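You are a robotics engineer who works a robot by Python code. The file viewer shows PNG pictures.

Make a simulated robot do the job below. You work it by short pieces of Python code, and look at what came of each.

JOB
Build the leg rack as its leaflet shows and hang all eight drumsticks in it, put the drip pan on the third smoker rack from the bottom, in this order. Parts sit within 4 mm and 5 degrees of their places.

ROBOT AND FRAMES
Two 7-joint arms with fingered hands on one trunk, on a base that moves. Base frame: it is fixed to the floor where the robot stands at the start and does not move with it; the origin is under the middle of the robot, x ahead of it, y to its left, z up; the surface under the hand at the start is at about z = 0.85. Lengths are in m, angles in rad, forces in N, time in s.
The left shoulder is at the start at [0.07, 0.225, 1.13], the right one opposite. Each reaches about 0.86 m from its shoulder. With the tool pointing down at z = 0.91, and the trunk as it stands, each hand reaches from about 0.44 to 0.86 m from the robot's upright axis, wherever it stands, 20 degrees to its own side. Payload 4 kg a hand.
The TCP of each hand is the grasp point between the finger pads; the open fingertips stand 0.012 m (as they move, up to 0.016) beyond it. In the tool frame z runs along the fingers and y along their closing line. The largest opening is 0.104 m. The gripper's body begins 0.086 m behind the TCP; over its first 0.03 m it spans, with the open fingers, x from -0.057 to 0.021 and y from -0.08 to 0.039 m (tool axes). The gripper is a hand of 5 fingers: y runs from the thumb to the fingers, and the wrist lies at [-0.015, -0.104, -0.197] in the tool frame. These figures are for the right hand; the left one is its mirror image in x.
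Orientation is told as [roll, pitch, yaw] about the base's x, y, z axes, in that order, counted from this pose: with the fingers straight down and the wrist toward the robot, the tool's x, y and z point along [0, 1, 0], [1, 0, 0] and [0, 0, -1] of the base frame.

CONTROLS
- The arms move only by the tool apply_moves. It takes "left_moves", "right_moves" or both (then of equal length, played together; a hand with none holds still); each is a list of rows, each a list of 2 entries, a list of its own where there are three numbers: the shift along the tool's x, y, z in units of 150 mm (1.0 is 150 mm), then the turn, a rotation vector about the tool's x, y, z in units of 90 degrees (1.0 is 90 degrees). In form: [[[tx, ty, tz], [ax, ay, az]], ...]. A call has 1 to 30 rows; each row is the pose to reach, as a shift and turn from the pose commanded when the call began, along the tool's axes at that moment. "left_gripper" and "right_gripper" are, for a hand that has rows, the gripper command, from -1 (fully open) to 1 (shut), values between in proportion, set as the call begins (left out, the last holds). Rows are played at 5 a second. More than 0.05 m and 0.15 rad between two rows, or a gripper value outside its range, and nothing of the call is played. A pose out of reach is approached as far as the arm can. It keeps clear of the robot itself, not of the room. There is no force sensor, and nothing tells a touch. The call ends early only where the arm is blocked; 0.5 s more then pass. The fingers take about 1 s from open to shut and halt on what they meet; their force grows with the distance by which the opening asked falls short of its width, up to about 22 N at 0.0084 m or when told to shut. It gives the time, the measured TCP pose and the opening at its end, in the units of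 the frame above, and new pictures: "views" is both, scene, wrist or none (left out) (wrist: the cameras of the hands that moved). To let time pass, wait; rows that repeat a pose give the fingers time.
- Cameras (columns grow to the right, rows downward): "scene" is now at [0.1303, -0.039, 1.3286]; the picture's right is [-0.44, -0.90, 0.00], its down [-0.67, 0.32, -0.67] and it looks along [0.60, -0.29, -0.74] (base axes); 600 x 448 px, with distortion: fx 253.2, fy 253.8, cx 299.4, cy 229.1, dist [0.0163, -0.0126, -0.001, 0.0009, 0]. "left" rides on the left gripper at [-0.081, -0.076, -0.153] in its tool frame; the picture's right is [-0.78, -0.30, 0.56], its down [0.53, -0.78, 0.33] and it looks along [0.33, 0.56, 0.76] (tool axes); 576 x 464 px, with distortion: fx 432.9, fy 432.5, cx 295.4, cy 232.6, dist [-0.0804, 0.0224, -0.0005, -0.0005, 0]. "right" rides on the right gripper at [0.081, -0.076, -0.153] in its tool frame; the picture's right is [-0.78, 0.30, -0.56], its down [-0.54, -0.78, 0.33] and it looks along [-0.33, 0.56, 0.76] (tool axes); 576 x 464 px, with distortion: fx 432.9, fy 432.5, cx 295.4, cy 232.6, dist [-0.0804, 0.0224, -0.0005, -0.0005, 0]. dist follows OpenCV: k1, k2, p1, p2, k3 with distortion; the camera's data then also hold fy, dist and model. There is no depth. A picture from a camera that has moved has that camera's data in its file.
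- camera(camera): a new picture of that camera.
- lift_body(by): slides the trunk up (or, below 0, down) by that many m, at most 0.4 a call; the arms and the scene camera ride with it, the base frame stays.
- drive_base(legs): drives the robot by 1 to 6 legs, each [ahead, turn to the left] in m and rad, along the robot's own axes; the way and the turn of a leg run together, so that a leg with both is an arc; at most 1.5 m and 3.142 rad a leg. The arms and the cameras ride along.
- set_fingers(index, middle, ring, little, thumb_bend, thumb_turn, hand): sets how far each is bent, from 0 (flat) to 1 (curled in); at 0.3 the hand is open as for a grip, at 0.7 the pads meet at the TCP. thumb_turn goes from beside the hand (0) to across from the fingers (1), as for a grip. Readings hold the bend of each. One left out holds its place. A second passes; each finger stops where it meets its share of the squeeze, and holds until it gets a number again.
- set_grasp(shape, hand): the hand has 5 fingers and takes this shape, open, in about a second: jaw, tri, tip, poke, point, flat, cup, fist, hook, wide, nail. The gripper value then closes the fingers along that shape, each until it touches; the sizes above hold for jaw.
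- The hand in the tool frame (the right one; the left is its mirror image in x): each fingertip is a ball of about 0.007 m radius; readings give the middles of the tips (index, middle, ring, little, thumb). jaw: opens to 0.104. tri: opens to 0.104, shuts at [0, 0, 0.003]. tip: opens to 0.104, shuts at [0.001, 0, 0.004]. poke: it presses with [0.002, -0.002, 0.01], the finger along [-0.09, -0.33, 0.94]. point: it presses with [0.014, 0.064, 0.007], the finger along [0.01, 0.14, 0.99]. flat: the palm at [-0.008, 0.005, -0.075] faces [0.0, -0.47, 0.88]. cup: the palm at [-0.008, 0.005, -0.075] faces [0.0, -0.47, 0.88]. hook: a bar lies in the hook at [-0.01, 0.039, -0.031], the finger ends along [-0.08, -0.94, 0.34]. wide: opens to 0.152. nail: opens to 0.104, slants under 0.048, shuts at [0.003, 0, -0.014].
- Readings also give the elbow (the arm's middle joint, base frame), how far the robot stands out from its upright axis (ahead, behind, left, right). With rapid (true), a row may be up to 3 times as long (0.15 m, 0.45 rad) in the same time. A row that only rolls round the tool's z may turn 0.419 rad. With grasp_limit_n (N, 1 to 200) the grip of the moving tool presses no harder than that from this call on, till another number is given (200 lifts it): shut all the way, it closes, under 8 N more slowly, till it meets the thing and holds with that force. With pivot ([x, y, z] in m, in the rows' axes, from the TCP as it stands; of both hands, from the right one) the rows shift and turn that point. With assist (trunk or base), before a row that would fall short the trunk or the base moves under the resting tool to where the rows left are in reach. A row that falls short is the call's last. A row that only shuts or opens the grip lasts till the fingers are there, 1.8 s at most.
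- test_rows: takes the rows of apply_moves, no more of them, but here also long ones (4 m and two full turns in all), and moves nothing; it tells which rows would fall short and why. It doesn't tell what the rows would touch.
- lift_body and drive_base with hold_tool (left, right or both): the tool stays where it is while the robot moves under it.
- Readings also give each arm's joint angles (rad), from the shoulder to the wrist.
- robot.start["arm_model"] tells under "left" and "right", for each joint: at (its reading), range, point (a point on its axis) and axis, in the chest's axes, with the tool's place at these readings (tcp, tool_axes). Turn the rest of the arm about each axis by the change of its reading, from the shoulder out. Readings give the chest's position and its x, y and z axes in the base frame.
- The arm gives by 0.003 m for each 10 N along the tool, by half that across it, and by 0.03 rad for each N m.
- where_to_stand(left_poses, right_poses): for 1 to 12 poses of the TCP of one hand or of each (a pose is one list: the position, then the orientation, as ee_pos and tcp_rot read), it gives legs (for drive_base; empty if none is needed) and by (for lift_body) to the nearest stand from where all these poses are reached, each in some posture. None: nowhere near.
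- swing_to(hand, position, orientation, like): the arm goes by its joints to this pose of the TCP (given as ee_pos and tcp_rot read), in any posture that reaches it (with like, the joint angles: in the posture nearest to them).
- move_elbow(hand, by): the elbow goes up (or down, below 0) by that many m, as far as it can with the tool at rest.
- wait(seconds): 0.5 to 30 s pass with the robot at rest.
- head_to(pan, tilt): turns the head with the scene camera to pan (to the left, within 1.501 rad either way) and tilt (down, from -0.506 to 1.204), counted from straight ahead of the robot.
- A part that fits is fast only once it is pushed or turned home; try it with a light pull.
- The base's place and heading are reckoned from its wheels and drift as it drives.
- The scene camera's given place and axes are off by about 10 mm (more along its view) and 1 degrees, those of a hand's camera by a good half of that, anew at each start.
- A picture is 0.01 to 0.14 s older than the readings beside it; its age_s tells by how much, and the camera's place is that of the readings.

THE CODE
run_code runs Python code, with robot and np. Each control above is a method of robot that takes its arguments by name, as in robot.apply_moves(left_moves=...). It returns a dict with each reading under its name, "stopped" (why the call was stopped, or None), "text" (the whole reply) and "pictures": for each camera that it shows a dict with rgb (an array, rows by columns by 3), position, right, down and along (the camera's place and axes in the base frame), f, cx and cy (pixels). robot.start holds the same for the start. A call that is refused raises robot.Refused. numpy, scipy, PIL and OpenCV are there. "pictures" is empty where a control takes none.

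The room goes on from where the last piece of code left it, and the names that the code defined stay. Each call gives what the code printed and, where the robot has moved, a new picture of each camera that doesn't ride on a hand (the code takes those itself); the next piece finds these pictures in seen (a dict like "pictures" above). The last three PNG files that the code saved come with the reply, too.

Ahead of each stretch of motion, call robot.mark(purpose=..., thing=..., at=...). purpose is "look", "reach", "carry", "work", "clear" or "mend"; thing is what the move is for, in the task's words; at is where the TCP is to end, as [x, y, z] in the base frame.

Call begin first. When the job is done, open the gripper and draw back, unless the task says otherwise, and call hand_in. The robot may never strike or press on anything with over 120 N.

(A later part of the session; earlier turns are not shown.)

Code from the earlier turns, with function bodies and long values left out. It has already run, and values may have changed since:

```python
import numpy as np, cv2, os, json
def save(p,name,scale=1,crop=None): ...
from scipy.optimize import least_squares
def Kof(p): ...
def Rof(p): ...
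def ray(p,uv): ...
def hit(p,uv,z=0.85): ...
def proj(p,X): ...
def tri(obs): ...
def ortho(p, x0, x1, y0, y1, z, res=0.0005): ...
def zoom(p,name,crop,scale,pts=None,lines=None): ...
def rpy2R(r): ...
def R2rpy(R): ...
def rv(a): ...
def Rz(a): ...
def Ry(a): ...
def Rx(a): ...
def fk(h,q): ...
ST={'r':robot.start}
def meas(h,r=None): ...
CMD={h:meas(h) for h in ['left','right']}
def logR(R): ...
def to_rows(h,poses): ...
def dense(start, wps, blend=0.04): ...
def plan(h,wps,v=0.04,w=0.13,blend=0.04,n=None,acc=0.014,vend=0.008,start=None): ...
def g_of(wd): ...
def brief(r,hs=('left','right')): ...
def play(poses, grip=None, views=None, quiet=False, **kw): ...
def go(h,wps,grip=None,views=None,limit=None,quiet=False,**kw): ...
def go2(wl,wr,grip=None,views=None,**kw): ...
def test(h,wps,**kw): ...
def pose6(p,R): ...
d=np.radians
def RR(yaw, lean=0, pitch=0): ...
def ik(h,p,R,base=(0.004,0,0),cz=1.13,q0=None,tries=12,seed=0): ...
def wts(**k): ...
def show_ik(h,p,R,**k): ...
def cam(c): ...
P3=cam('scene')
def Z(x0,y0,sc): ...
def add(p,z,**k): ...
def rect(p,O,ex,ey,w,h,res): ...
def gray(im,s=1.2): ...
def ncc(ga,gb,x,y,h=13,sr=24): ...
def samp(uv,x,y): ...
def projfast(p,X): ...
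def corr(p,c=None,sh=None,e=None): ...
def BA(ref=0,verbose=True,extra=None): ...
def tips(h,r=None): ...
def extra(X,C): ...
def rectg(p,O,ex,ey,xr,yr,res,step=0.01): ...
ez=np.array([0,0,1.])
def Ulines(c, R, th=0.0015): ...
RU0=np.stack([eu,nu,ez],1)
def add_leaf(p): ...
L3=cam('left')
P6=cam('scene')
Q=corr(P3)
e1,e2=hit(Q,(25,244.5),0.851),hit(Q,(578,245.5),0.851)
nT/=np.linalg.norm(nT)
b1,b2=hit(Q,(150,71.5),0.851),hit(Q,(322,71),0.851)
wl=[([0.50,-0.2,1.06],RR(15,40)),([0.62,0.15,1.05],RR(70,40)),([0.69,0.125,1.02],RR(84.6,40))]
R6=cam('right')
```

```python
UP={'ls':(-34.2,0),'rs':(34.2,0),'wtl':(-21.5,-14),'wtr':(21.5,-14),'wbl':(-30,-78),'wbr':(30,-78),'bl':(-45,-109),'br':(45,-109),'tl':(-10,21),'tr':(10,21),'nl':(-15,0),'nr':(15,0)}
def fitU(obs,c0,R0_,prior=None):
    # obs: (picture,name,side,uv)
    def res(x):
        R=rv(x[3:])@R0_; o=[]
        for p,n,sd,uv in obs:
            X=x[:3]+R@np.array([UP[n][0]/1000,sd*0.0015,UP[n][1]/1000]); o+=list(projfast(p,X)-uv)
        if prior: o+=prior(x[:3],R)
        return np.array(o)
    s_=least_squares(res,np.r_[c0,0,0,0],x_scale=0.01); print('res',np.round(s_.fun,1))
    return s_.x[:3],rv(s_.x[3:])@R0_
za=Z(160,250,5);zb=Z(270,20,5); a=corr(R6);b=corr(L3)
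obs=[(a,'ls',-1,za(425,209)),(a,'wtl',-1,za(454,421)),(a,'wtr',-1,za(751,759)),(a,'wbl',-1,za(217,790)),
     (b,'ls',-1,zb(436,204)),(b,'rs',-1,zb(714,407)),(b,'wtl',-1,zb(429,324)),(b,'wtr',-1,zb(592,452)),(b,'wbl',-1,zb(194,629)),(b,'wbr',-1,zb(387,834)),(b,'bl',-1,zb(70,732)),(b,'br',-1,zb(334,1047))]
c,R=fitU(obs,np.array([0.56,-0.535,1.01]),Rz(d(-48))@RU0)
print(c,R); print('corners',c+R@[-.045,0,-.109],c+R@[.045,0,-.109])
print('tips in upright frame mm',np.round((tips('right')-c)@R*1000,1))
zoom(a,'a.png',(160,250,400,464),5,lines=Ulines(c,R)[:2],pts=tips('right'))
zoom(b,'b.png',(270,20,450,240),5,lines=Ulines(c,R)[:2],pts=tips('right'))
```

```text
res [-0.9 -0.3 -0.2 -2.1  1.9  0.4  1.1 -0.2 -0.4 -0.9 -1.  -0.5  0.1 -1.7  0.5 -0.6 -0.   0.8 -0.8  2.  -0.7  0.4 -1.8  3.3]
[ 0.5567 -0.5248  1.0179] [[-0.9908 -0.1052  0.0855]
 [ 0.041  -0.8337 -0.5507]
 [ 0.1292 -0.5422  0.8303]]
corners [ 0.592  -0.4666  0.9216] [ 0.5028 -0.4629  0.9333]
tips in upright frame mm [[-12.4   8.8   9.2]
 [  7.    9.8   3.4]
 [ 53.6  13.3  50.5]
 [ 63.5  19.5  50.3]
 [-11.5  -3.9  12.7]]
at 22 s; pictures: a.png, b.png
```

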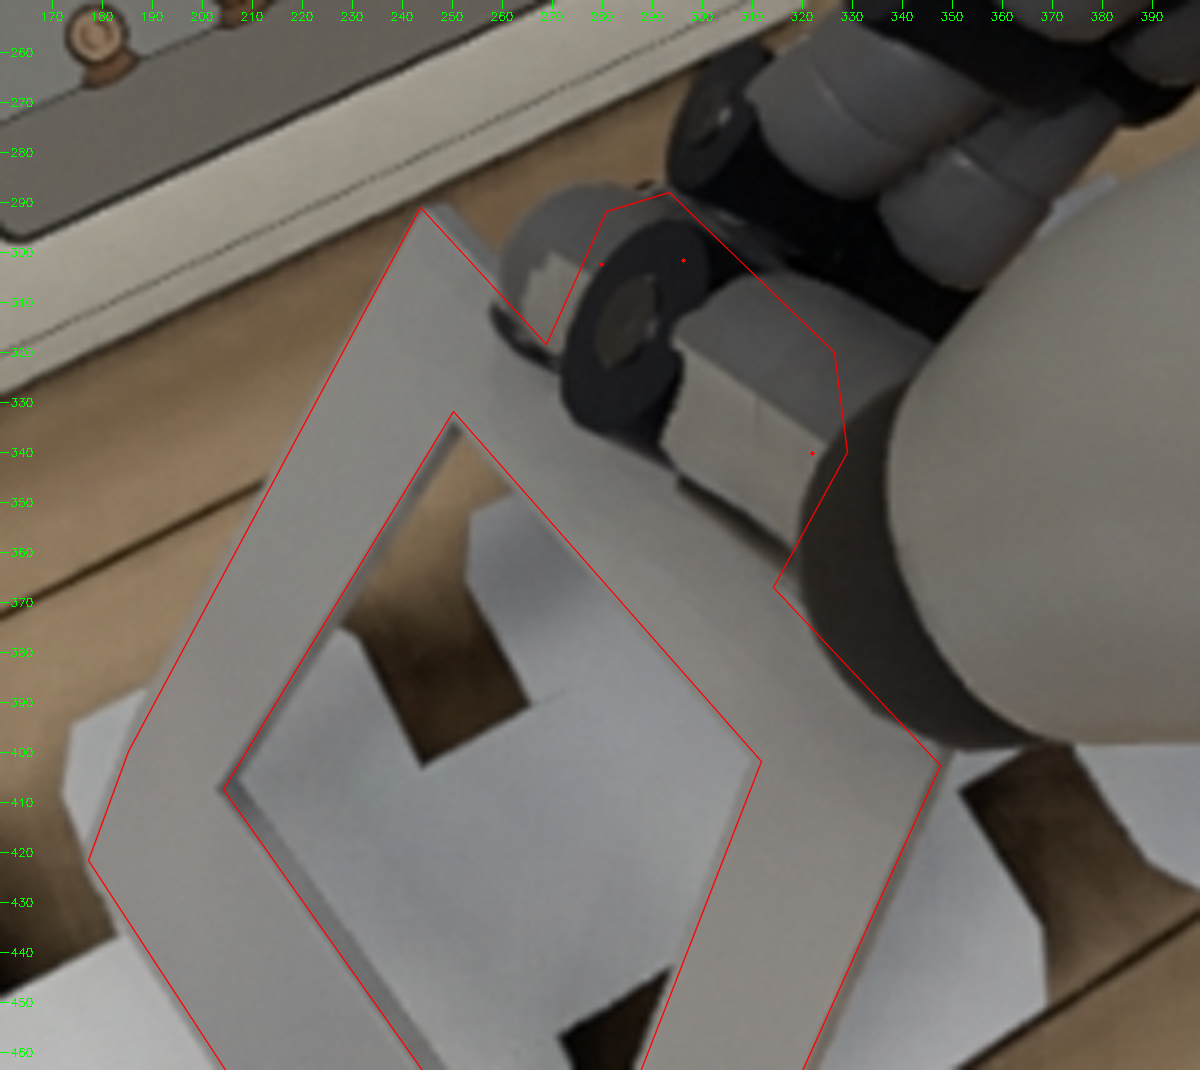

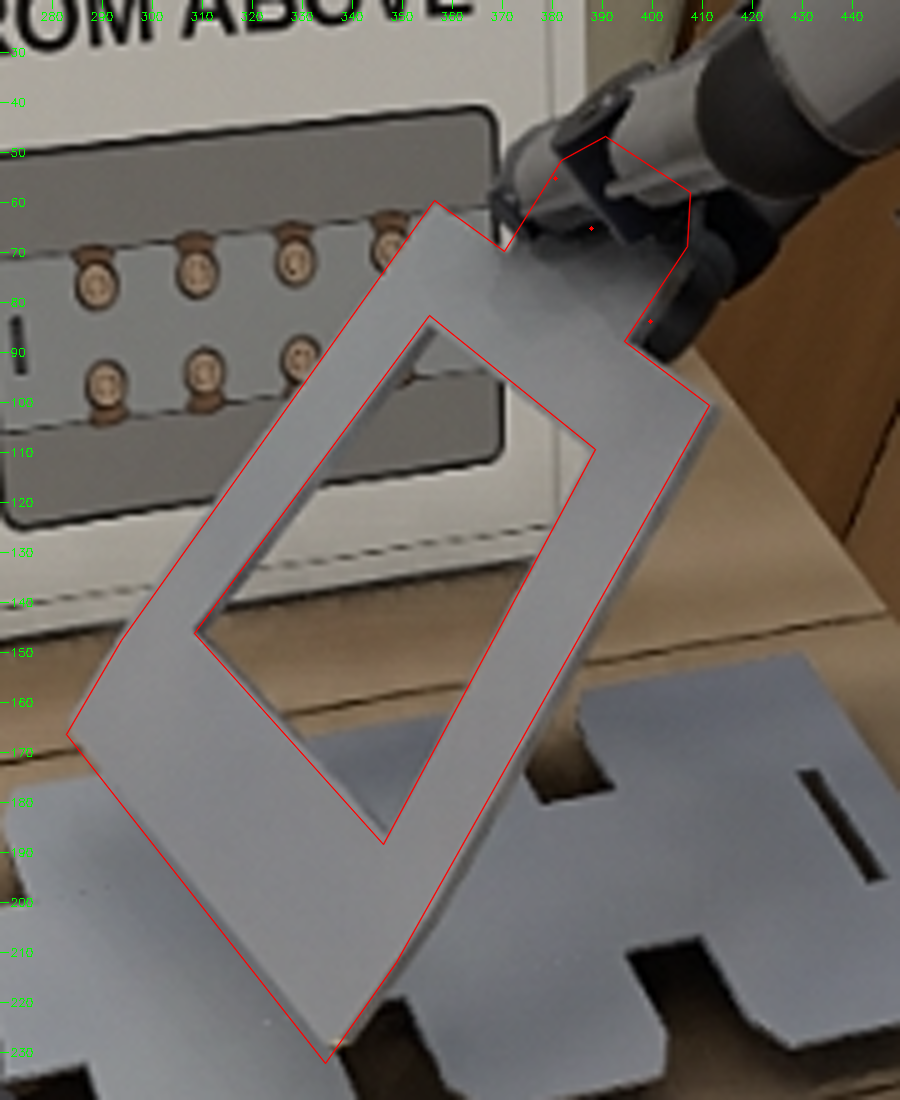

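```python
def inhand(h,c,R,r=None):
    p,Rh=meas(h,r); return Rh.T@(c-p),Rh.T@R
def handfor(g,c,R):
    Rh=R@g[1].T; return c-Rh@g[0],Rh
GR=inhand('right',c,R)
def RUp(yaw): return Rz(d(yaw))@np.array([[0,-1,0],[1,0,0],[0,0,1.]]).T  # normal at this yaw
ADV=0.175
hp,hR=handfor(GR,np.array([0.852-ADV-0.03,-0.16,1.045]),RUp(-95.4)); hp2,_=handfor(GR,np.array([0.852-ADV,-0.174,0.96]),RUp(-95.4))
print(hp,np.degrees(R2rpy(hR)),'wrist',hp+hR@[-0.015,-0.104,-0.197],'cam',hp+hR@[0.081,-0.076,-0.153])
wr=[(hp,hR)]
test('right',[([0.58,-0.42,1.05],rv(0.4*logR(hR@CMD['right'][1].T))@CMD['right'][1]),(hp,hR),(hp2,hR)])
show_ik('right',hp2,hR,tries=12)
print(ST['r']['right_joint angles'])
```

```text
[ 0.6498 -0.1678  1.0536] [ 21.4339 -31.1715 -56.8714] wrist [ 0.4789 -0.0632  1.1519] cam [ 0.5819 -0.0282  1.1614]
right 15 rows: right hand would fall short: row 7, 8, 9, 10, 11, 12, 13, 14, 15 (row 7: the arm would meet the other arm; short by 0.032 m and 0.052 rad; another posture of the arm reaches the last pose; with assist the robot looks for a place from which the rows are in reach)
right fingertips at the last pose, as now bent (base frame): [[0.689, -0.184, 0.969], [0.669, -0.183, 0.963], [0.623, -0.183, 1.011], [0.612, -0.188, 1.01], [0.689, -0.172, 0.972]]
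right [ 0.6798 -0.1818  0.9686] 6
    [ 0.6  -0.24 -0.22  1.65 -0.98 -1.36  1.01] [ 0.27 -0.14  0.88]
    [ 0.58 -0.36 -0.11  1.65 -1.08 -1.26  0.94] [ 0.26 -0.11  0.88]
    [ 0.78  0.15 -0.64  1.65 -0.6  -1.69  1.32] [ 0.32 -0.26  0.91]
    [ 0.91  0.29 -0.86  1.65  2.75  1.78 -1.63] [ 0.34 -0.3   0.94]
    [ 1.57  0.46 -1.76  1.65 -2.77  1.79 -0.95] [ 0.38 -0.35  1.13]
    [ 2.    0.23 -2.38  1.65  0.85 -1.5   2.6 ] [ 0.37 -0.29  1.25]
[-0.641, 1.593, 0.761, 1.772, 1.072, -0.998, 1.606]
at 22 s; pictures: scene
```

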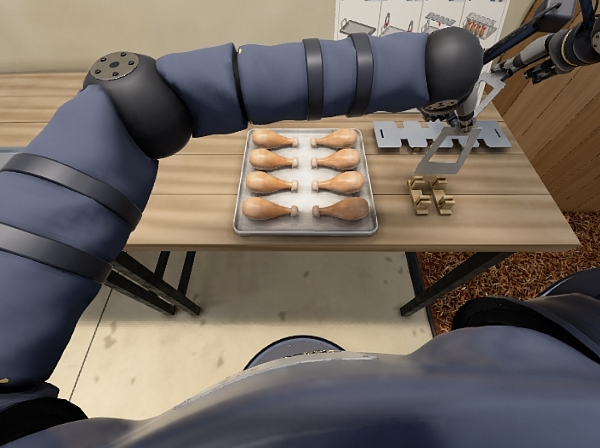

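```python
def mix(Ra,Rb,t): return rv(t*logR(Rb@Ra.T))@Ra
def test2(pl_,pr_):
    r=robot.test_rows(left_moves=to_rows('left',pl_),right_moves=to_rows('right',pr_)); print(len(pl_),[l for l in r['text'].split('\n') if 'fingertips' not in l])
wl=[([0.45,-0.25,1.06],RR(-10,40)),([0.60,0.13,1.07],RR(0,40))]
Rc=CMD['right'][1]
for wr in [[([0.58,-0.42,1.05],mix(Rc,hR,0.5)),(hp,hR)],
           [([0.66,-0.42,1.04],mix(Rc,hR,0.7)),(hp,hR)],
           [([0.60,-0.48,1.035],mix(Rc,hR,1.0)),(hp,hR)]]:
    pl_=plan('left',wl); pr_=plan('right',wr,n=len(pl_)+2); pl_=pl_+[pl_[-1]]*2
    test2(pl_+[pl_[-1]]*2,pr_+[((hp+hp2)/2,hR),(hp2,hR)])
qa=np.array(ST['r']['right_joint angles'])
for like in [[1.57,0.46,-1.76,1.65,0.37,-1.79,2.19],[1.1,0.35,-1.1,1.65,-0.2,-1.8,1.7]]:
    qg=ik('right',hp,hR,q0=like,tries=1)[0][0]; print(qg)
    for t in np.linspace(0,1,7):
        p,R_,pts,_=fk('right',qa+(qg-qa)*t); p=p+[0,0,1.13]; print(np.round(t,2),p,'bottom',p+R_@(GR[0]+GR[1]@[0,0,-0.109]),pts[3]+[0,0,1.13])
```

```text
21 ['right hand would fall short: row 15, 16, 17, 18, 19, 20, 21 (row 15: joint 1, 2 at its end (1 is at the shoulder); short by 0.009 m and 0.017 rad; another posture of the arm reaches the last pose; with assist the robot looks for a place from which the rows are in reach)']
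21 ['right hand would fall short: row 15, 16, 17, 18, 19, 20, 21 (row 15: joint 1, 2 at its end (1 is at the shoulder); short by 0.015 m and 0.017 rad; another posture of the arm reaches the last pose; with assist the robot looks for a place from which the rows are in reach)']
21 ['right hand would fall short: row 16, 17, 18, 19, 20, 21 (row 16: joint 1, 2 at its end (1 is at the shoulder); short by 0.022 m and 0.0 rad; another posture of the arm reaches the last pose; with assist the robot looks for a place from which the rows are in reach)']
[ 1.702   0.4664 -1.6668  1.7707  0.4868 -1.9302  2.1047]
0.0 [ 0.56   -0.5342  1.0217] bottom [ 0.5472 -0.4631  0.9286] [ 0.094  -0.5545  1.1385]
0.17 [ 0.5208 -0.5643  0.9447] bottom [ 0.5138 -0.4806  0.862 ] [ 0.0762 -0.5515  1.0795]
0.33 [ 0.527  -0.5106  0.8732] bottom [ 0.5166 -0.4172  0.8022] [ 0.1057 -0.5342  1.019 ]
0.5 [ 0.5657 -0.4047  0.8478] bottom [ 0.5429 -0.3107  0.7805] [ 0.1752 -0.5033  0.9862]
0.67 [ 0.6063 -0.2916  0.8774] bottom [ 0.5713 -0.2111  0.7988] [ 0.2617 -0.461   1.0008]
0.83 [ 0.633  -0.208   0.9483] bottom [ 0.6013 -0.157   0.8469] [ 0.3357 -0.4106  1.066 ]
1.0 [ 0.6457 -0.1679  1.0535] bottom [ 0.6429 -0.16    0.936 ] [ 0.3711 -0.3555  1.1681]
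[ 1.0084  0.2169 -0.7753  1.7701 -0.416  -1.9578  1.3083]
0.0 [ 0.56   -0.5342  1.0217] bottom [ 0.5472 -0.4631  0.9286] [ 0.094  -0.5545  1.1385]
0.17 [ 0.5096 -0.6037  0.9531] bottom [ 0.4995 -0.5376  0.8561] [ 0.0652 -0.5498  1.0694]
0.33 [ 0.4963 -0.5975  0.8773] bottom [ 0.4805 -0.5328  0.7801] [ 0.0768 -0.5261  0.9939]
0.5 [ 0.5286 -0.5299  0.8321] bottom [ 0.5037 -0.4689  0.7344] [ 0.1268 -0.4844  0.9333]
0.67 [ 0.5876 -0.4232  0.8462] bottom [ 0.5568 -0.3735  0.7439] [ 0.2026 -0.4273  0.9049]
0.83 [ 0.6387 -0.2975  0.9259] bottom [ 0.6134 -0.267   0.8149] [ 0.2849 -0.3584  0.9175]
1.0 [ 0.6458 -0.1678  1.0536] bottom [ 0.643 -0.16   0.936] [ 0.3526 -0.2823  0.9689]
at 22 s; pictures: scene
```

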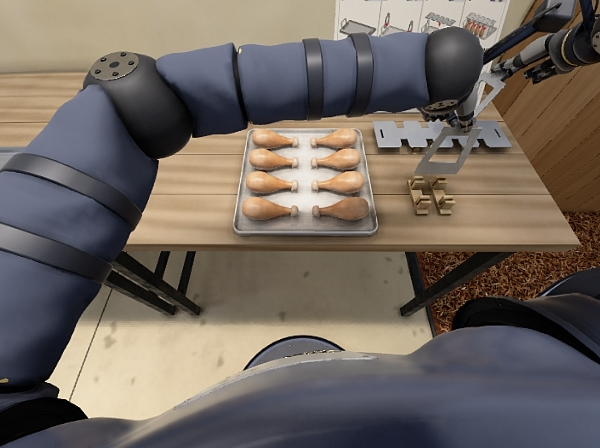

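```python
robot.mark(purpose='mend',thing='near upright twisted in the grip',at=[0.56,-0.535,1.02])
r=play({'left':[CMD['left']],'right':[CMD['right']]},{'left':1.0,'right':1.0},grasp_limit_n=9)
print(r['right_fingertips'],r['left_fingertips'])
r=robot.move_elbow(hand='right',by=-0.13); ST['r']=r; brief(r)
print(r['right_fingertips'],r['left_fingertips'])
R7=cam('right'); L4=cam('left'); save(R7,'r.png',2); save(L4,'l.png',2)
```

```text
t 23.0 stopped None chest [0.0003, -0.001, 1.1287] base [0.0041, 0.0006, -0.002]
  left [ 0.4275 -0.3738  1.0247] err mm [-0.  -0.3  2.4] deg [0.2 0.1 0.1] w 0.0001 q [1.653, -0.351, -1.527, 1.339, 0.925, -0.995, 1.93] elbow [0.3721, 0.0918, 1.1554]
  right [ 0.5599 -0.5352  1.0204] err mm [-0.1 -0.2  0.4] deg [ 0.2 -0.   0.1] w 0.0002 q [-0.639, 1.592, 0.761, 1.773, 1.072, -1.0, 1.607] elbow [0.0935, -0.555, 1.1384]
[[0.0079, -0.0028, 0.0017], [-0.0077, 0.0057, 0.0054], [-0.0259, -0.0049, -0.066], [-0.0366, -0.0061, -0.0707], [-0.0036, -0.0085, 0.002]] [[-0.0081, 0.0033, 0.003], [0.009, 0.0059, 0.0038], [0.0253, -0.005, -0.0658], [0.0378, -0.007, -0.0717], [0.0017, -0.0077, 0.0031]]
t 23.6 stopped None chest [0.0003, -0.001, 1.1287] base [0.0041, 0.0006, -0.002]
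  left [ 0.4274 -0.3739  1.0246] err mm [-0.1 -0.4  2.3] deg [0.2 0.1 0.1] w 0.0001 q [1.653, -0.351, -1.527, 1.339, 0.925, -0.995, 1.93] elbow [0.3721, 0.0918, 1.1554]
  right [ 0.5599 -0.5352  1.0205] err mm [-0.1 -0.2  0.5] deg [ 0.2 -0.   0.1] w 0.0002 q [-0.639, 1.592, 0.761, 1.773, 1.072, -1.0, 1.607] elbow [0.0935, -0.555, 1.1384]
[[0.0065, -0.0041, 0.0016], [-0.0077, 0.0057, 0.0054], [-0.0259, -0.0049, -0.066], [-0.0366, -0.0061, -0.0707], [-0.0014, -0.0081, 0.0021]] [[-0.0081, 0.0033, 0.003], [0.009, 0.0059, 0.0038], [0.0253, -0.005, -0.0658], [0.0378, -0.007, -0.0717], [0.0017, -0.0077, 0.0031]]
at 24 s; pictures: scene, r.png, l.png
```

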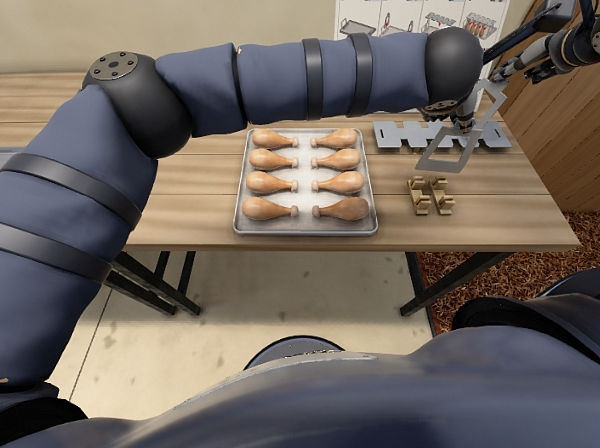

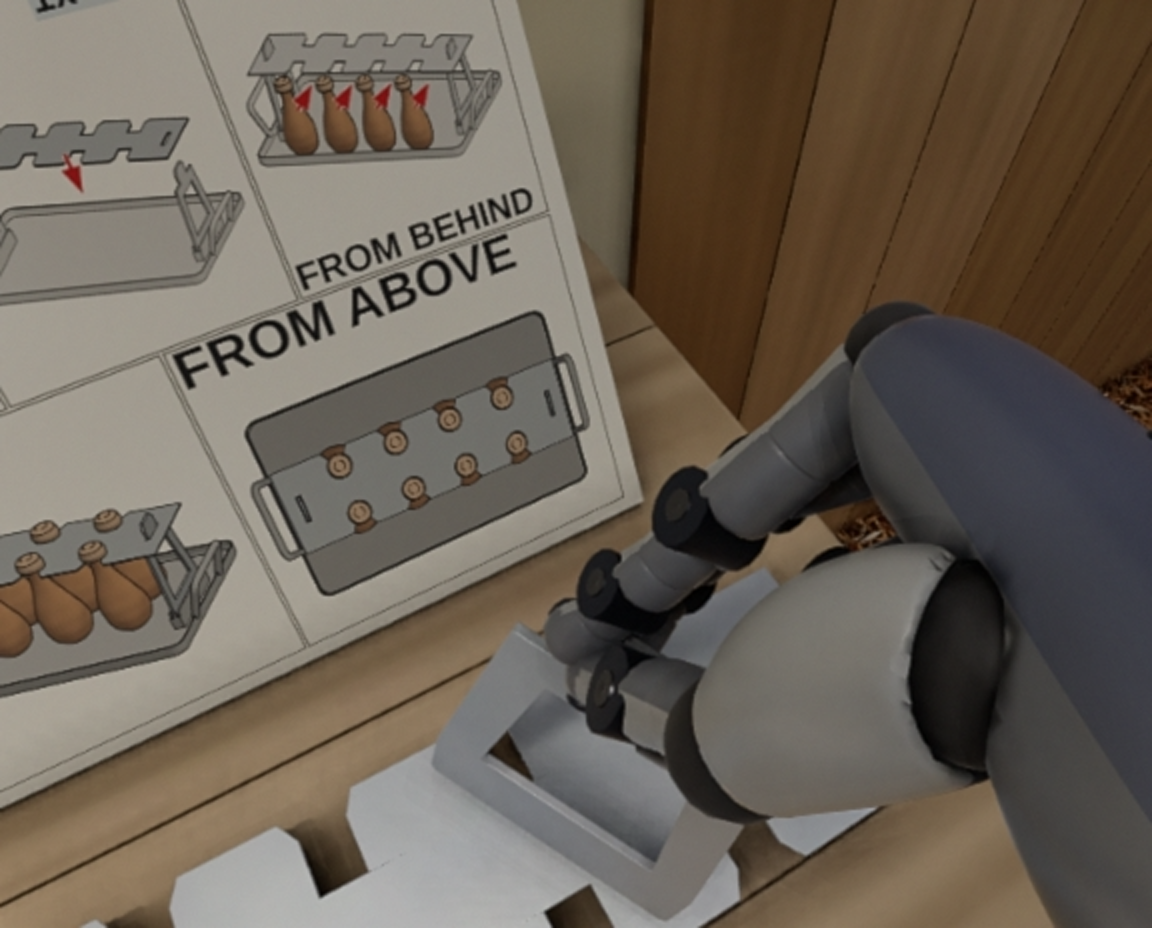

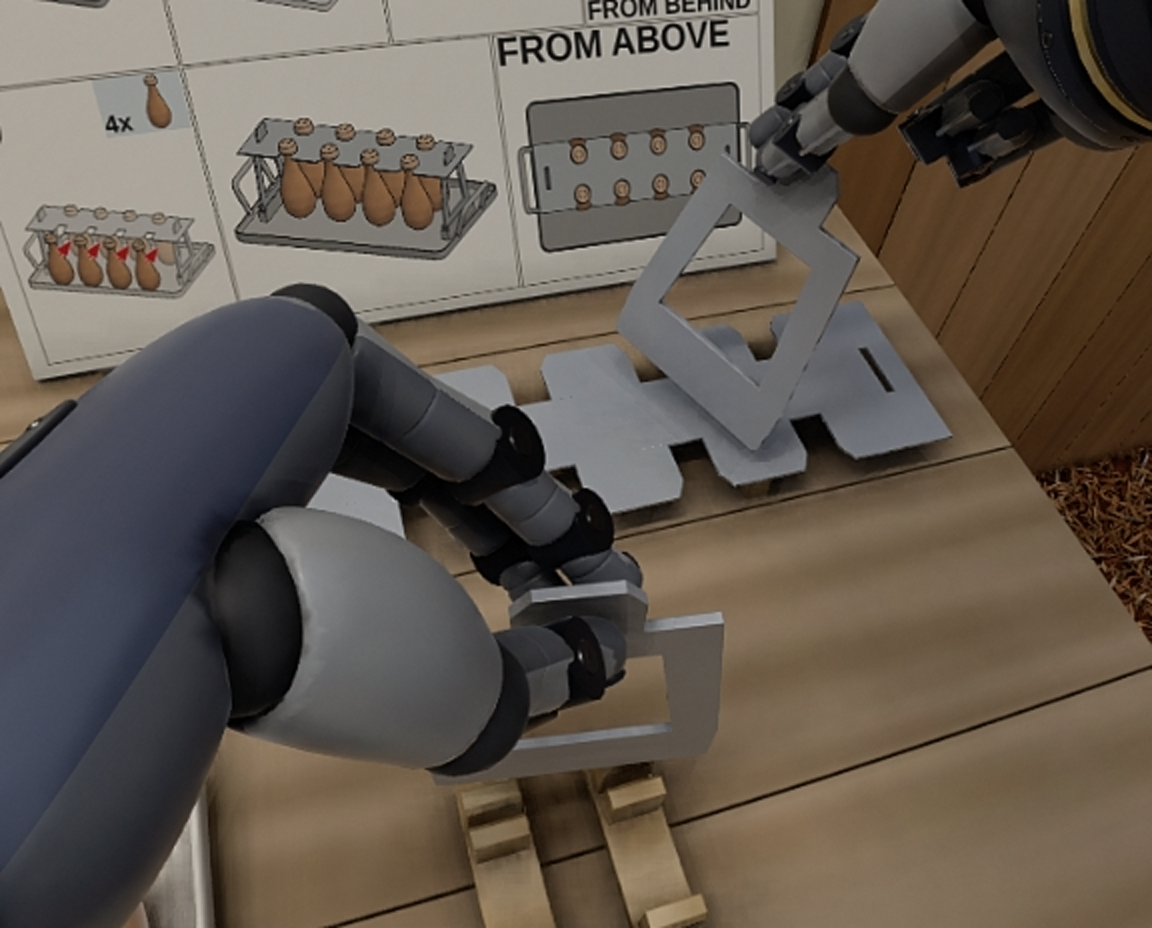

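```python
print(r['text'][:300]); print([k for k in r if k not in robot.start])
zoom(R7,'a.png',(200,270,400,464),5)
zoom(L4,'b.png',(290,30,450,240),5)
```

```text
time_s: 23.6
left_ee_pos: [0.4274, -0.3739, 1.0246]
left_tcp_rot: [-0.695, 0.002, -0.213]
left_gripper_width: 0.0001
left_shape: tri
left_bend: [0.71, 0.7, 1.0, 1.0, 0.7, 1.0]
left_fingertips: [[-0.0081, 0.0033, 0.003], [0.009, 0.0059, 0.0038], [0.0253, -0.005, -0.0658], [0.0378, -0.007, -0.0717], [
['right hand out of reach, approached as far as the arm can']
at 24 s; pictures: a.png, b.png
```

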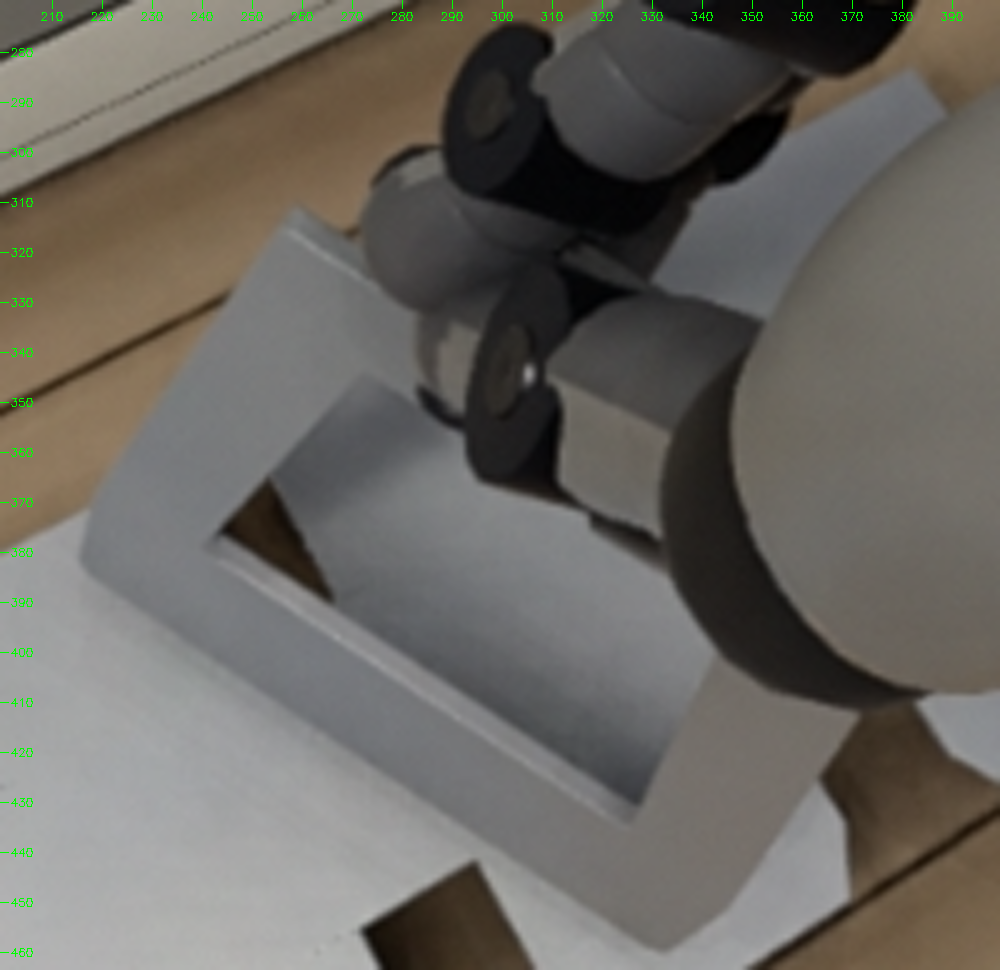

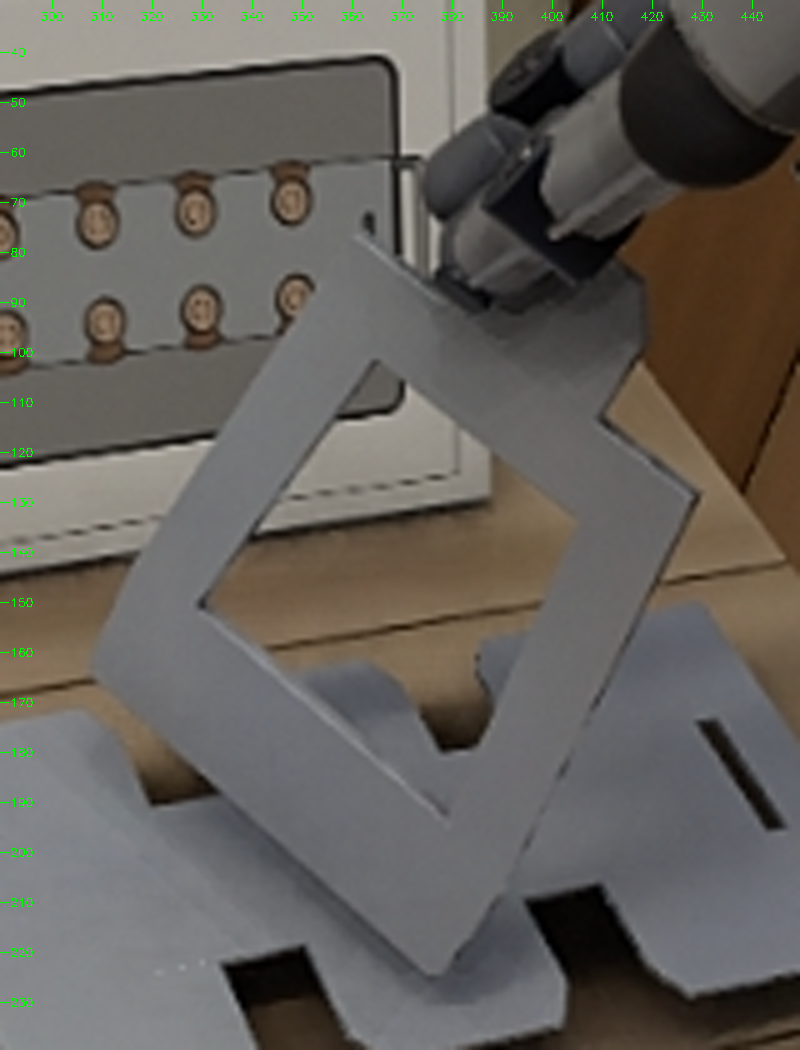

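```python
print(r['right hand out of reach, approached as far as the arm can'])
za=Z(200,270,5);zb=Z(290,30,5); a=corr(R7);b=corr(L4)
obs=[(a,'ls',-1,za(285,224)),(a,'wtl',-1,za(364,378)),(a,'wbr',-1,za(630,826)),(a,'wbl',-1,za(204,549)),(a,'bl',-1,za(80,564)),(a,'br',-1,za(662,952)),
     (b,'ls',-1,zb(354,235)),(b,'rs',-1,zb(694,497)),(b,'wtl',-1,zb(377,360)),(b,'wtr',-1,zb(580,518)),(b,'wbl',-1,zb(197,603)),(b,'wbr',-1,zb(450,828)),(b,'bl',-1,zb(89,671)),(b,'br',-1,zb(436,980)),(b,'nr',-1,zb(597,419))]
c,R=fitU(obs,np.array([0.56,-0.535,1.01]),Rz(d(-70))@RU0)
print(c,R); print('corners',c+R@[-.045,0,-.109],c+R@[.045,0,-.109])
print('tips in upright frame mm',np.round((tips('right')-c)@R*1000,1))
zoom(a,'a.png',(200,270,400,464),5,lines=Ulines(c,R)[:2],pts=tips('right'))
zoom(b,'b.png',(290,30,450,240),5,lines=Ulines(c,R)[:2],pts=tips('right'))
```

```text
row 1
res [-1.8  1.2 -0.1 -2.2  0.4  0.5 -0.  -0.6 -0.1 -0.2  0.3  0.1  0.  -0.7  0.8  1.4  0.3 -1.5  1.4  0.6  0.4  0.9 -0.5 -0.9 -0.4  0.4 -0.2  1.   0.3
  1.1]
[ 0.5484 -0.5331  1.0024] [[-0.943   0.3151 -0.107 ]
 [-0.2901 -0.9359 -0.1998]
 [-0.1631 -0.1573  0.974 ]]
corners [ 0.6024 -0.4983  0.9036] [ 0.5176 -0.5244  0.8889]
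tips in upright frame mm [[-18.7  -2.8  17.5]
 [-10.   10.3   9.4]
 [ 38.3   3.6  65.7]
 [ 50.    5.   65.5]
 [-11.1  -4.7  13.4]]
at 24 s; pictures: a.png, b.png
```

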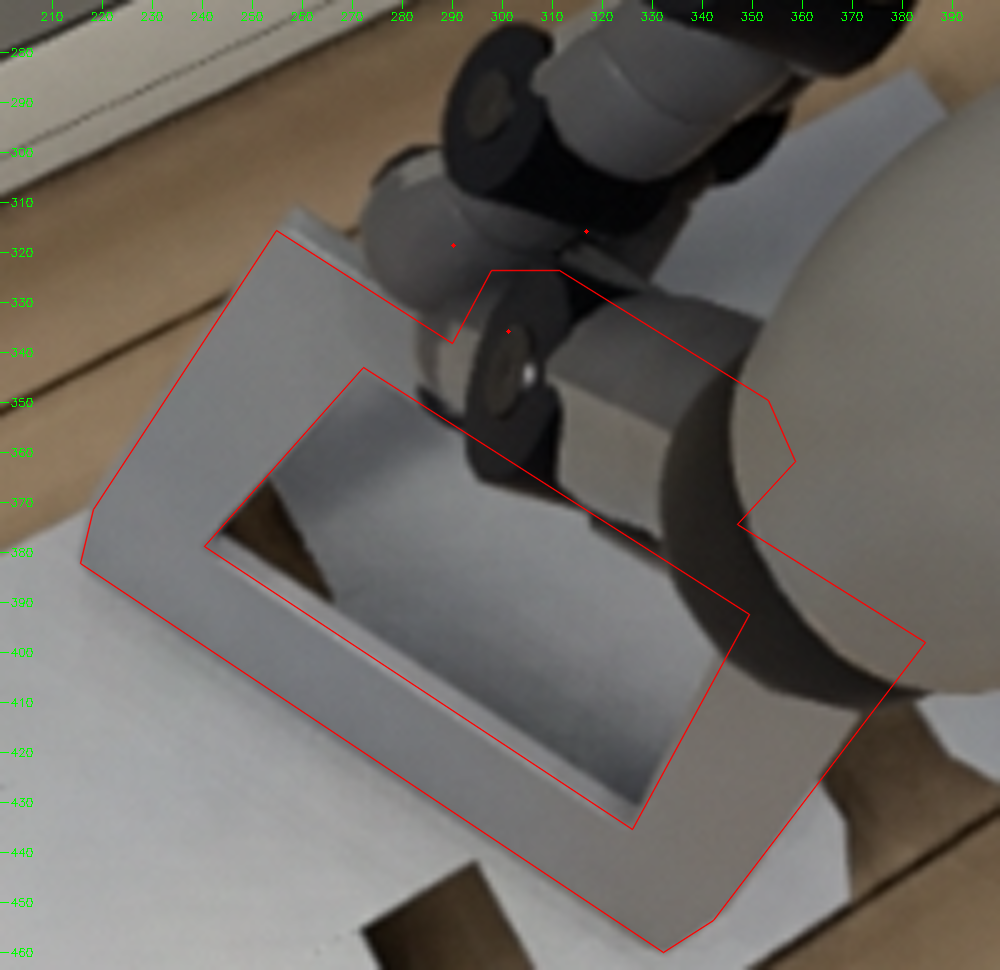

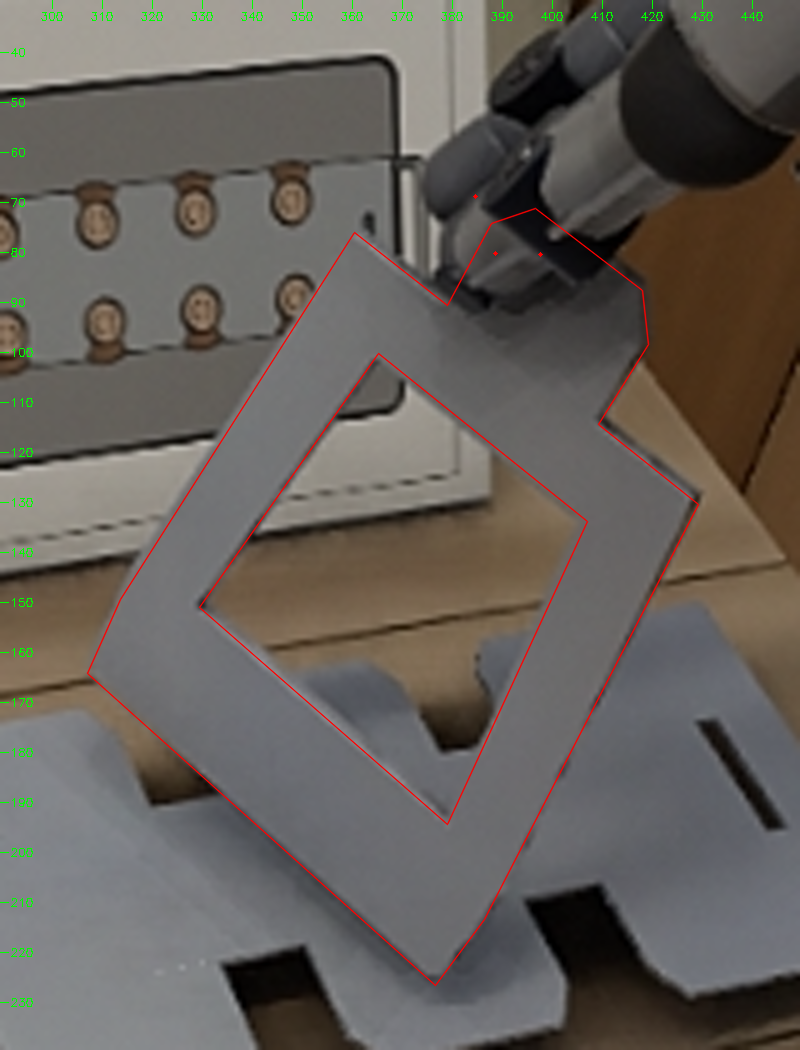

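```python
robot.mark(purpose='mend',thing='near upright, stand it on its edge to grip anew',at=[0.56,-0.565,0.997])
p,Rh=CMD['right']; pin=c+R@[-0.0105,0,0.011]
Rt=Rz(d(-20))
# bottom middle once it stands level, tilt kept
n_=R[:,1].copy(); w_=np.cross(n_,ez); w_/=np.linalg.norm(w_); up_=np.cross(w_,n_); up_*=np.sign(up_[2]); w_*=np.sign(w_@R[:,0])
bot=Rt@(0.0105*w_-0.120*up_)
pin2=np.array([0.558,-0.543,0.8728])-bot
p2=pin2+Rt@(p-pin); print(pin,pin2,p2)
r=go('right',[(p2+[0,0,0.014],Rt@Rh),(p2,Rt@Rh)],v=0.012,w=0.1,blend=0.01,vend=0.004)
print(r['right_fingertips'],r['left_fingertips'])
R8=cam('right'); L5=cam('left'); zoom(R8,'a.png',(200,270,400,464),5); zoom(L5,'b.png',(300,50,480,260),5)
```

```text
[ 0.5571 -0.5323  1.0149] [ 0.568  -0.5621  0.9913] [ 0.5699 -0.5657  0.9965]
t 25.0 stopped None chest [0.0001, -0.001, 1.1287] base [0.0041, 0.0006, -0.002]
  right [ 0.5693 -0.5655  0.997 ] err mm [-0.6  0.2  0.5] deg [ 0.  -0.1  0.1] w 0.0002 q [-0.721, 1.73, 0.686, 1.747, 0.883, -1.121, 2.098] elbow [0.1234, -0.5463, 1.1665]
[[0.0065, -0.0024, 0.0023], [-0.0092, 0.0028, 0.0039], [-0.0259, -0.0049, -0.066], [-0.0366, -0.0061, -0.0707], [-0.0008, -0.0082, 0.0018]] [[-0.0083, 0.0046, 0.0034], [0.009, 0.0059, 0.0038], [0.0253, -0.005, -0.0658], [0.0378, -0.007, -0.0717], [0.0001, -0.0089, 0.0028]]
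at 25 s; pictures: scene, a.png, b.png
```

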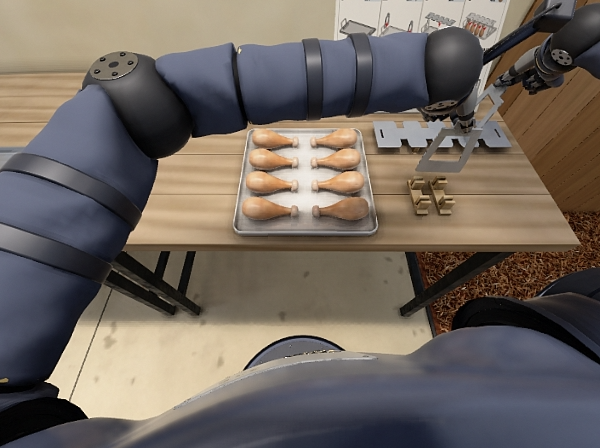

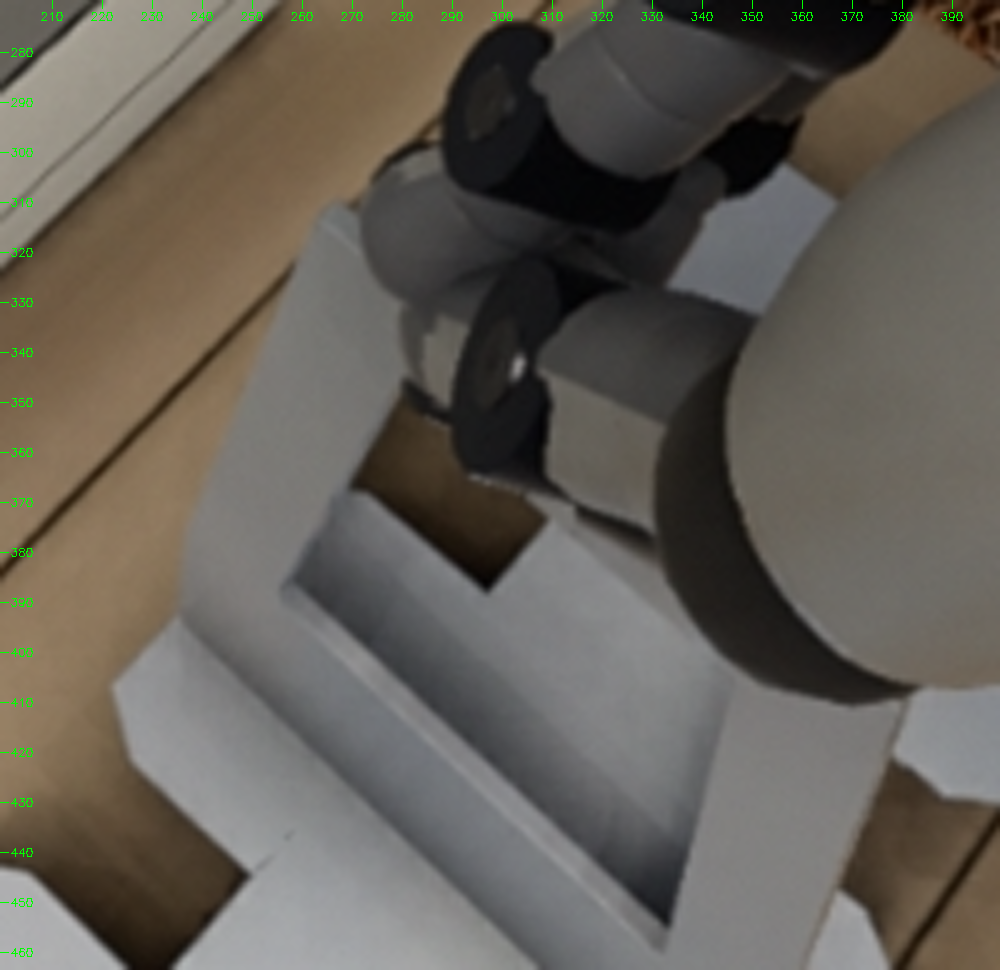

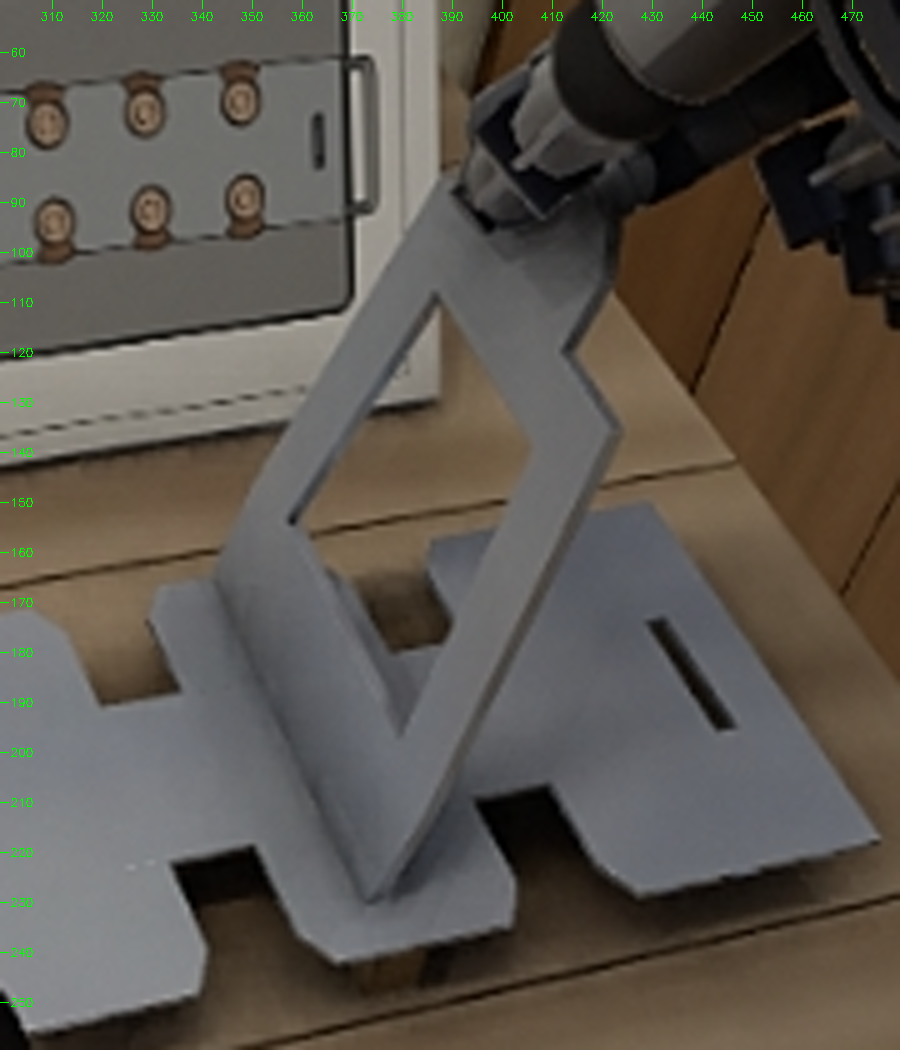

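```python
za=Z(200,270,5);zb=Z(300,50,5); a=corr(R8);b=corr(L5)
obs=[(a,'ls',-1,za(320,220)),(a,'wbr',-1,za(664,952)),(a,'wbl',-1,za(279,596)),(a,'bl',-1,za(180,620)),
     (b,'ls',-1,zb(443,179)),(b,'rs',-1,zb(612,431)),(b,'wtl',-1,zb(436,290)),(b,'wtr',-1,zb(534,448)),(b,'wbl',-1,zb(286,521)),(b,'wbr',-1,zb(403,740)),(b,'bl',-1,zb(213,581)),(b,'br',-1,zb(369,901)),(b,'nr',-1,zb(562,351))]
c,R=fitU(obs,np.array([0.56,-0.555,0.98]),Rz(d(-80))@RU0)
print(c,R); print('corners',c+R@[-.045,0,-.109],c+R@[.045,0,-.109])
print('tips in upright frame mm',np.round((tips('right')-c)@R*1000,1))
zoom(a,'a.png',(200,270,400,464),5,lines=Ulines(c,R)[:2],pts=tips('right'))
zoom(b,'b.png',(300,50,480,260),5,lines=Ulines(c,R)[:2],pts=tips('right'))
```

```text
res [-0.3 -1.1  1.8  0.1  0.2 -0.4 -0.3 -0.8 -0.8 -1.3 -0.2  0.6 -0.3 -1.3  0.6 -0.  -0.1 -0.1 -0.5  1.3 -1.  -0.2 -0.9  2.6 -0.6  0.7]
[ 0.558  -0.5578  0.9814] [[-0.9727 -0.225  -0.0575]
 [ 0.2319 -0.9533 -0.1934]
 [-0.0113 -0.2014  0.9794]]
corners [ 0.608  -0.5472  0.8752] [ 0.5205 -0.5263  0.8741]
tips in upright frame mm [[-18.1  -3.5  16.9]
 [ -9.1   7.9   8.8]
 [ 42.8  12.3  58.9]
 [ 53.8  16.1  57.5]
 [-10.   -5.5  12.7]]
at 25 s; pictures: a.png, b.png
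```

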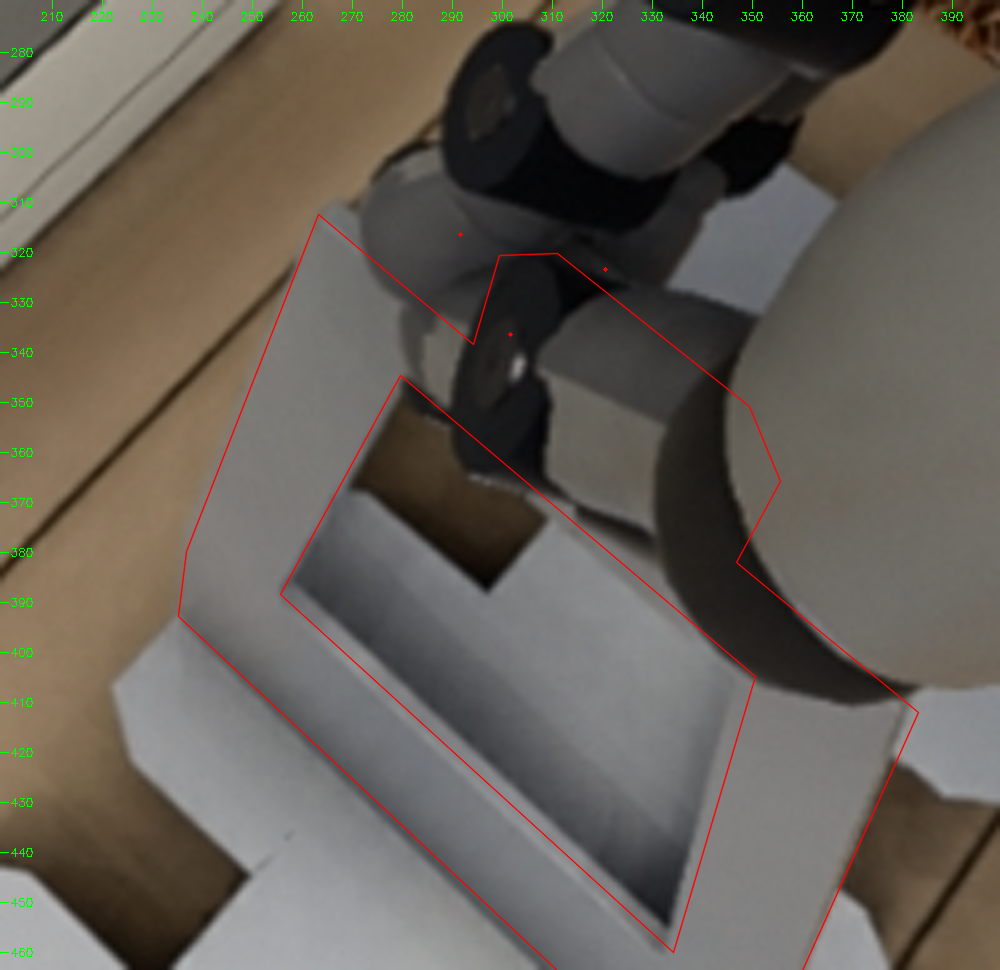

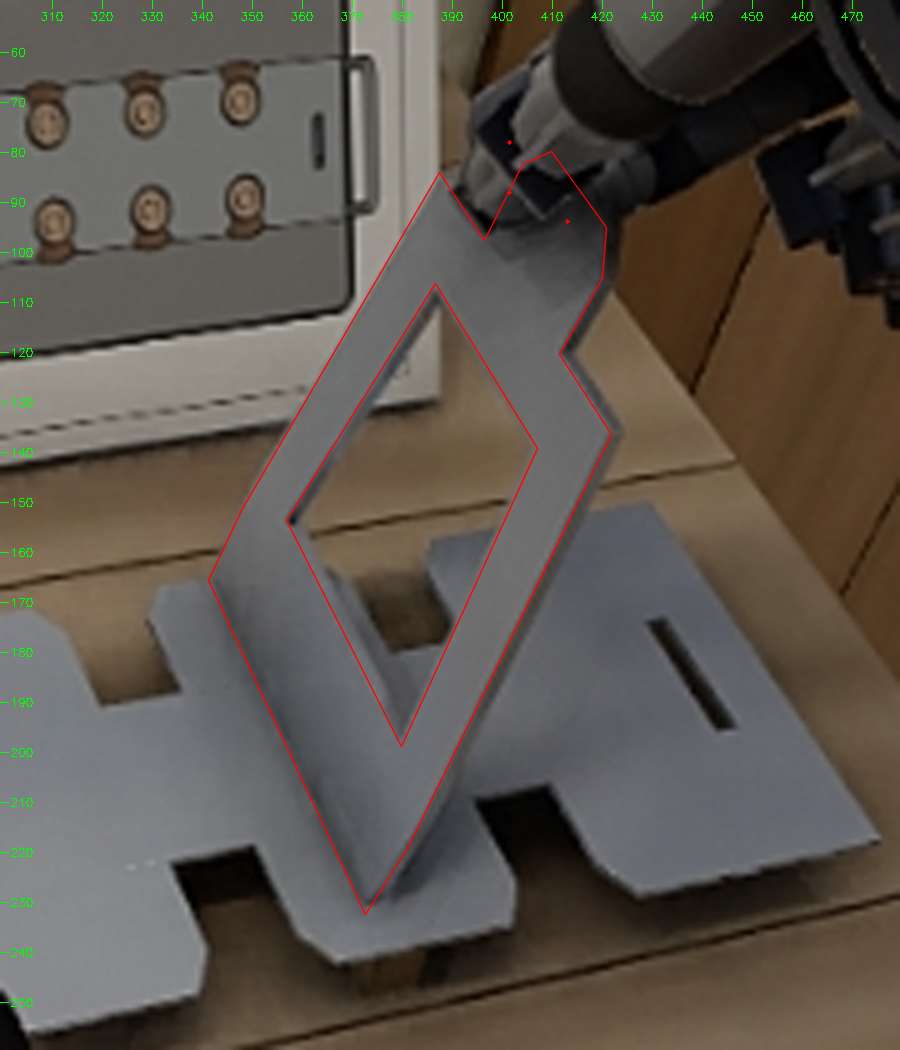

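```python
bc=c+R@[0,0,-0.109]; yawU=np.degrees(np.arctan2(-R[0,0],R[1,0]))-180; print(bc,yawU)
Rn=RR(-103.3,-35); pn=np.array([bc[0],bc[1],0.874+0.109+0.001])-0.0032*Rn[:,2]+0.001*Rn[:,1]
p,Rh=CMD['right']
wps=[(p+0.001*R[:,0],Rh),(p+0.008*R[:,0]-0.006*R[:,2]+0.15*(pn-p),mix(Rh,Rn,0.35)),(pn,Rn)]
t_=test('right',wps,v=0.01,w=0.07,blend=0.01)
if 'every row' in t_['text']:
    ps=[(p+0.001*R[:,0],Rh)]+plan('right',wps,v=0.01,w=0.08,blend=0.01,vend=0.005)
    r=play({'right':ps},{'right':g_of(0.014)})
    print(r['right_fingertips'],r['left_fingertips'])
    R9=cam('right'); L6=cam('left'); zoom(R9,'a.png',(200,240,400,464),4); zoom(L6,'b.png',(280,30,480,260),4)
```

```text
[ 0.5642 -0.5367  0.8746] -103.41150395891626
right 6 rows: every row is in reach
right fingertips at the last pose, as now bent (base frame): [[0.569, -0.537, 0.989], [0.557, -0.539, 0.978], [0.506, -0.52, 1.026], [0.495, -0.515, 1.023], [0.564, -0.529, 0.984]]
t 26.9 stopped None chest [0.0004, -0.0011, 1.1312] base [0.0041, 0.0006, -0.002]
  right [ 0.5632 -0.5374  0.9879] err mm [ 1.  -0.1  1.3] deg [ 0.1 -0.   0.2] w 0.0157 q [-0.88, 1.955, 0.733, 1.782, 0.909, -1.457, 2.634] elbow [0.1836, -0.5246, 1.2083]
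[[0.0088, 0.0133, 0.0044], [-0.0082, 0.0136, 0.0031], [-0.0239, -0.0071, -0.056], [-0.0372, -0.0072, -0.0636], [0.0003, -0.0153, 0.003]] [[-0.0083, 0.0046, 0.0034], [0.0089, 0.0048, 0.002], [0.0253, -0.005, -0.0658], [0.0378, -0.007, -0.0717], [-0.0007, -0.0078, 0.0015]]
at 27 s; pictures: scene, a.png, b.png
```

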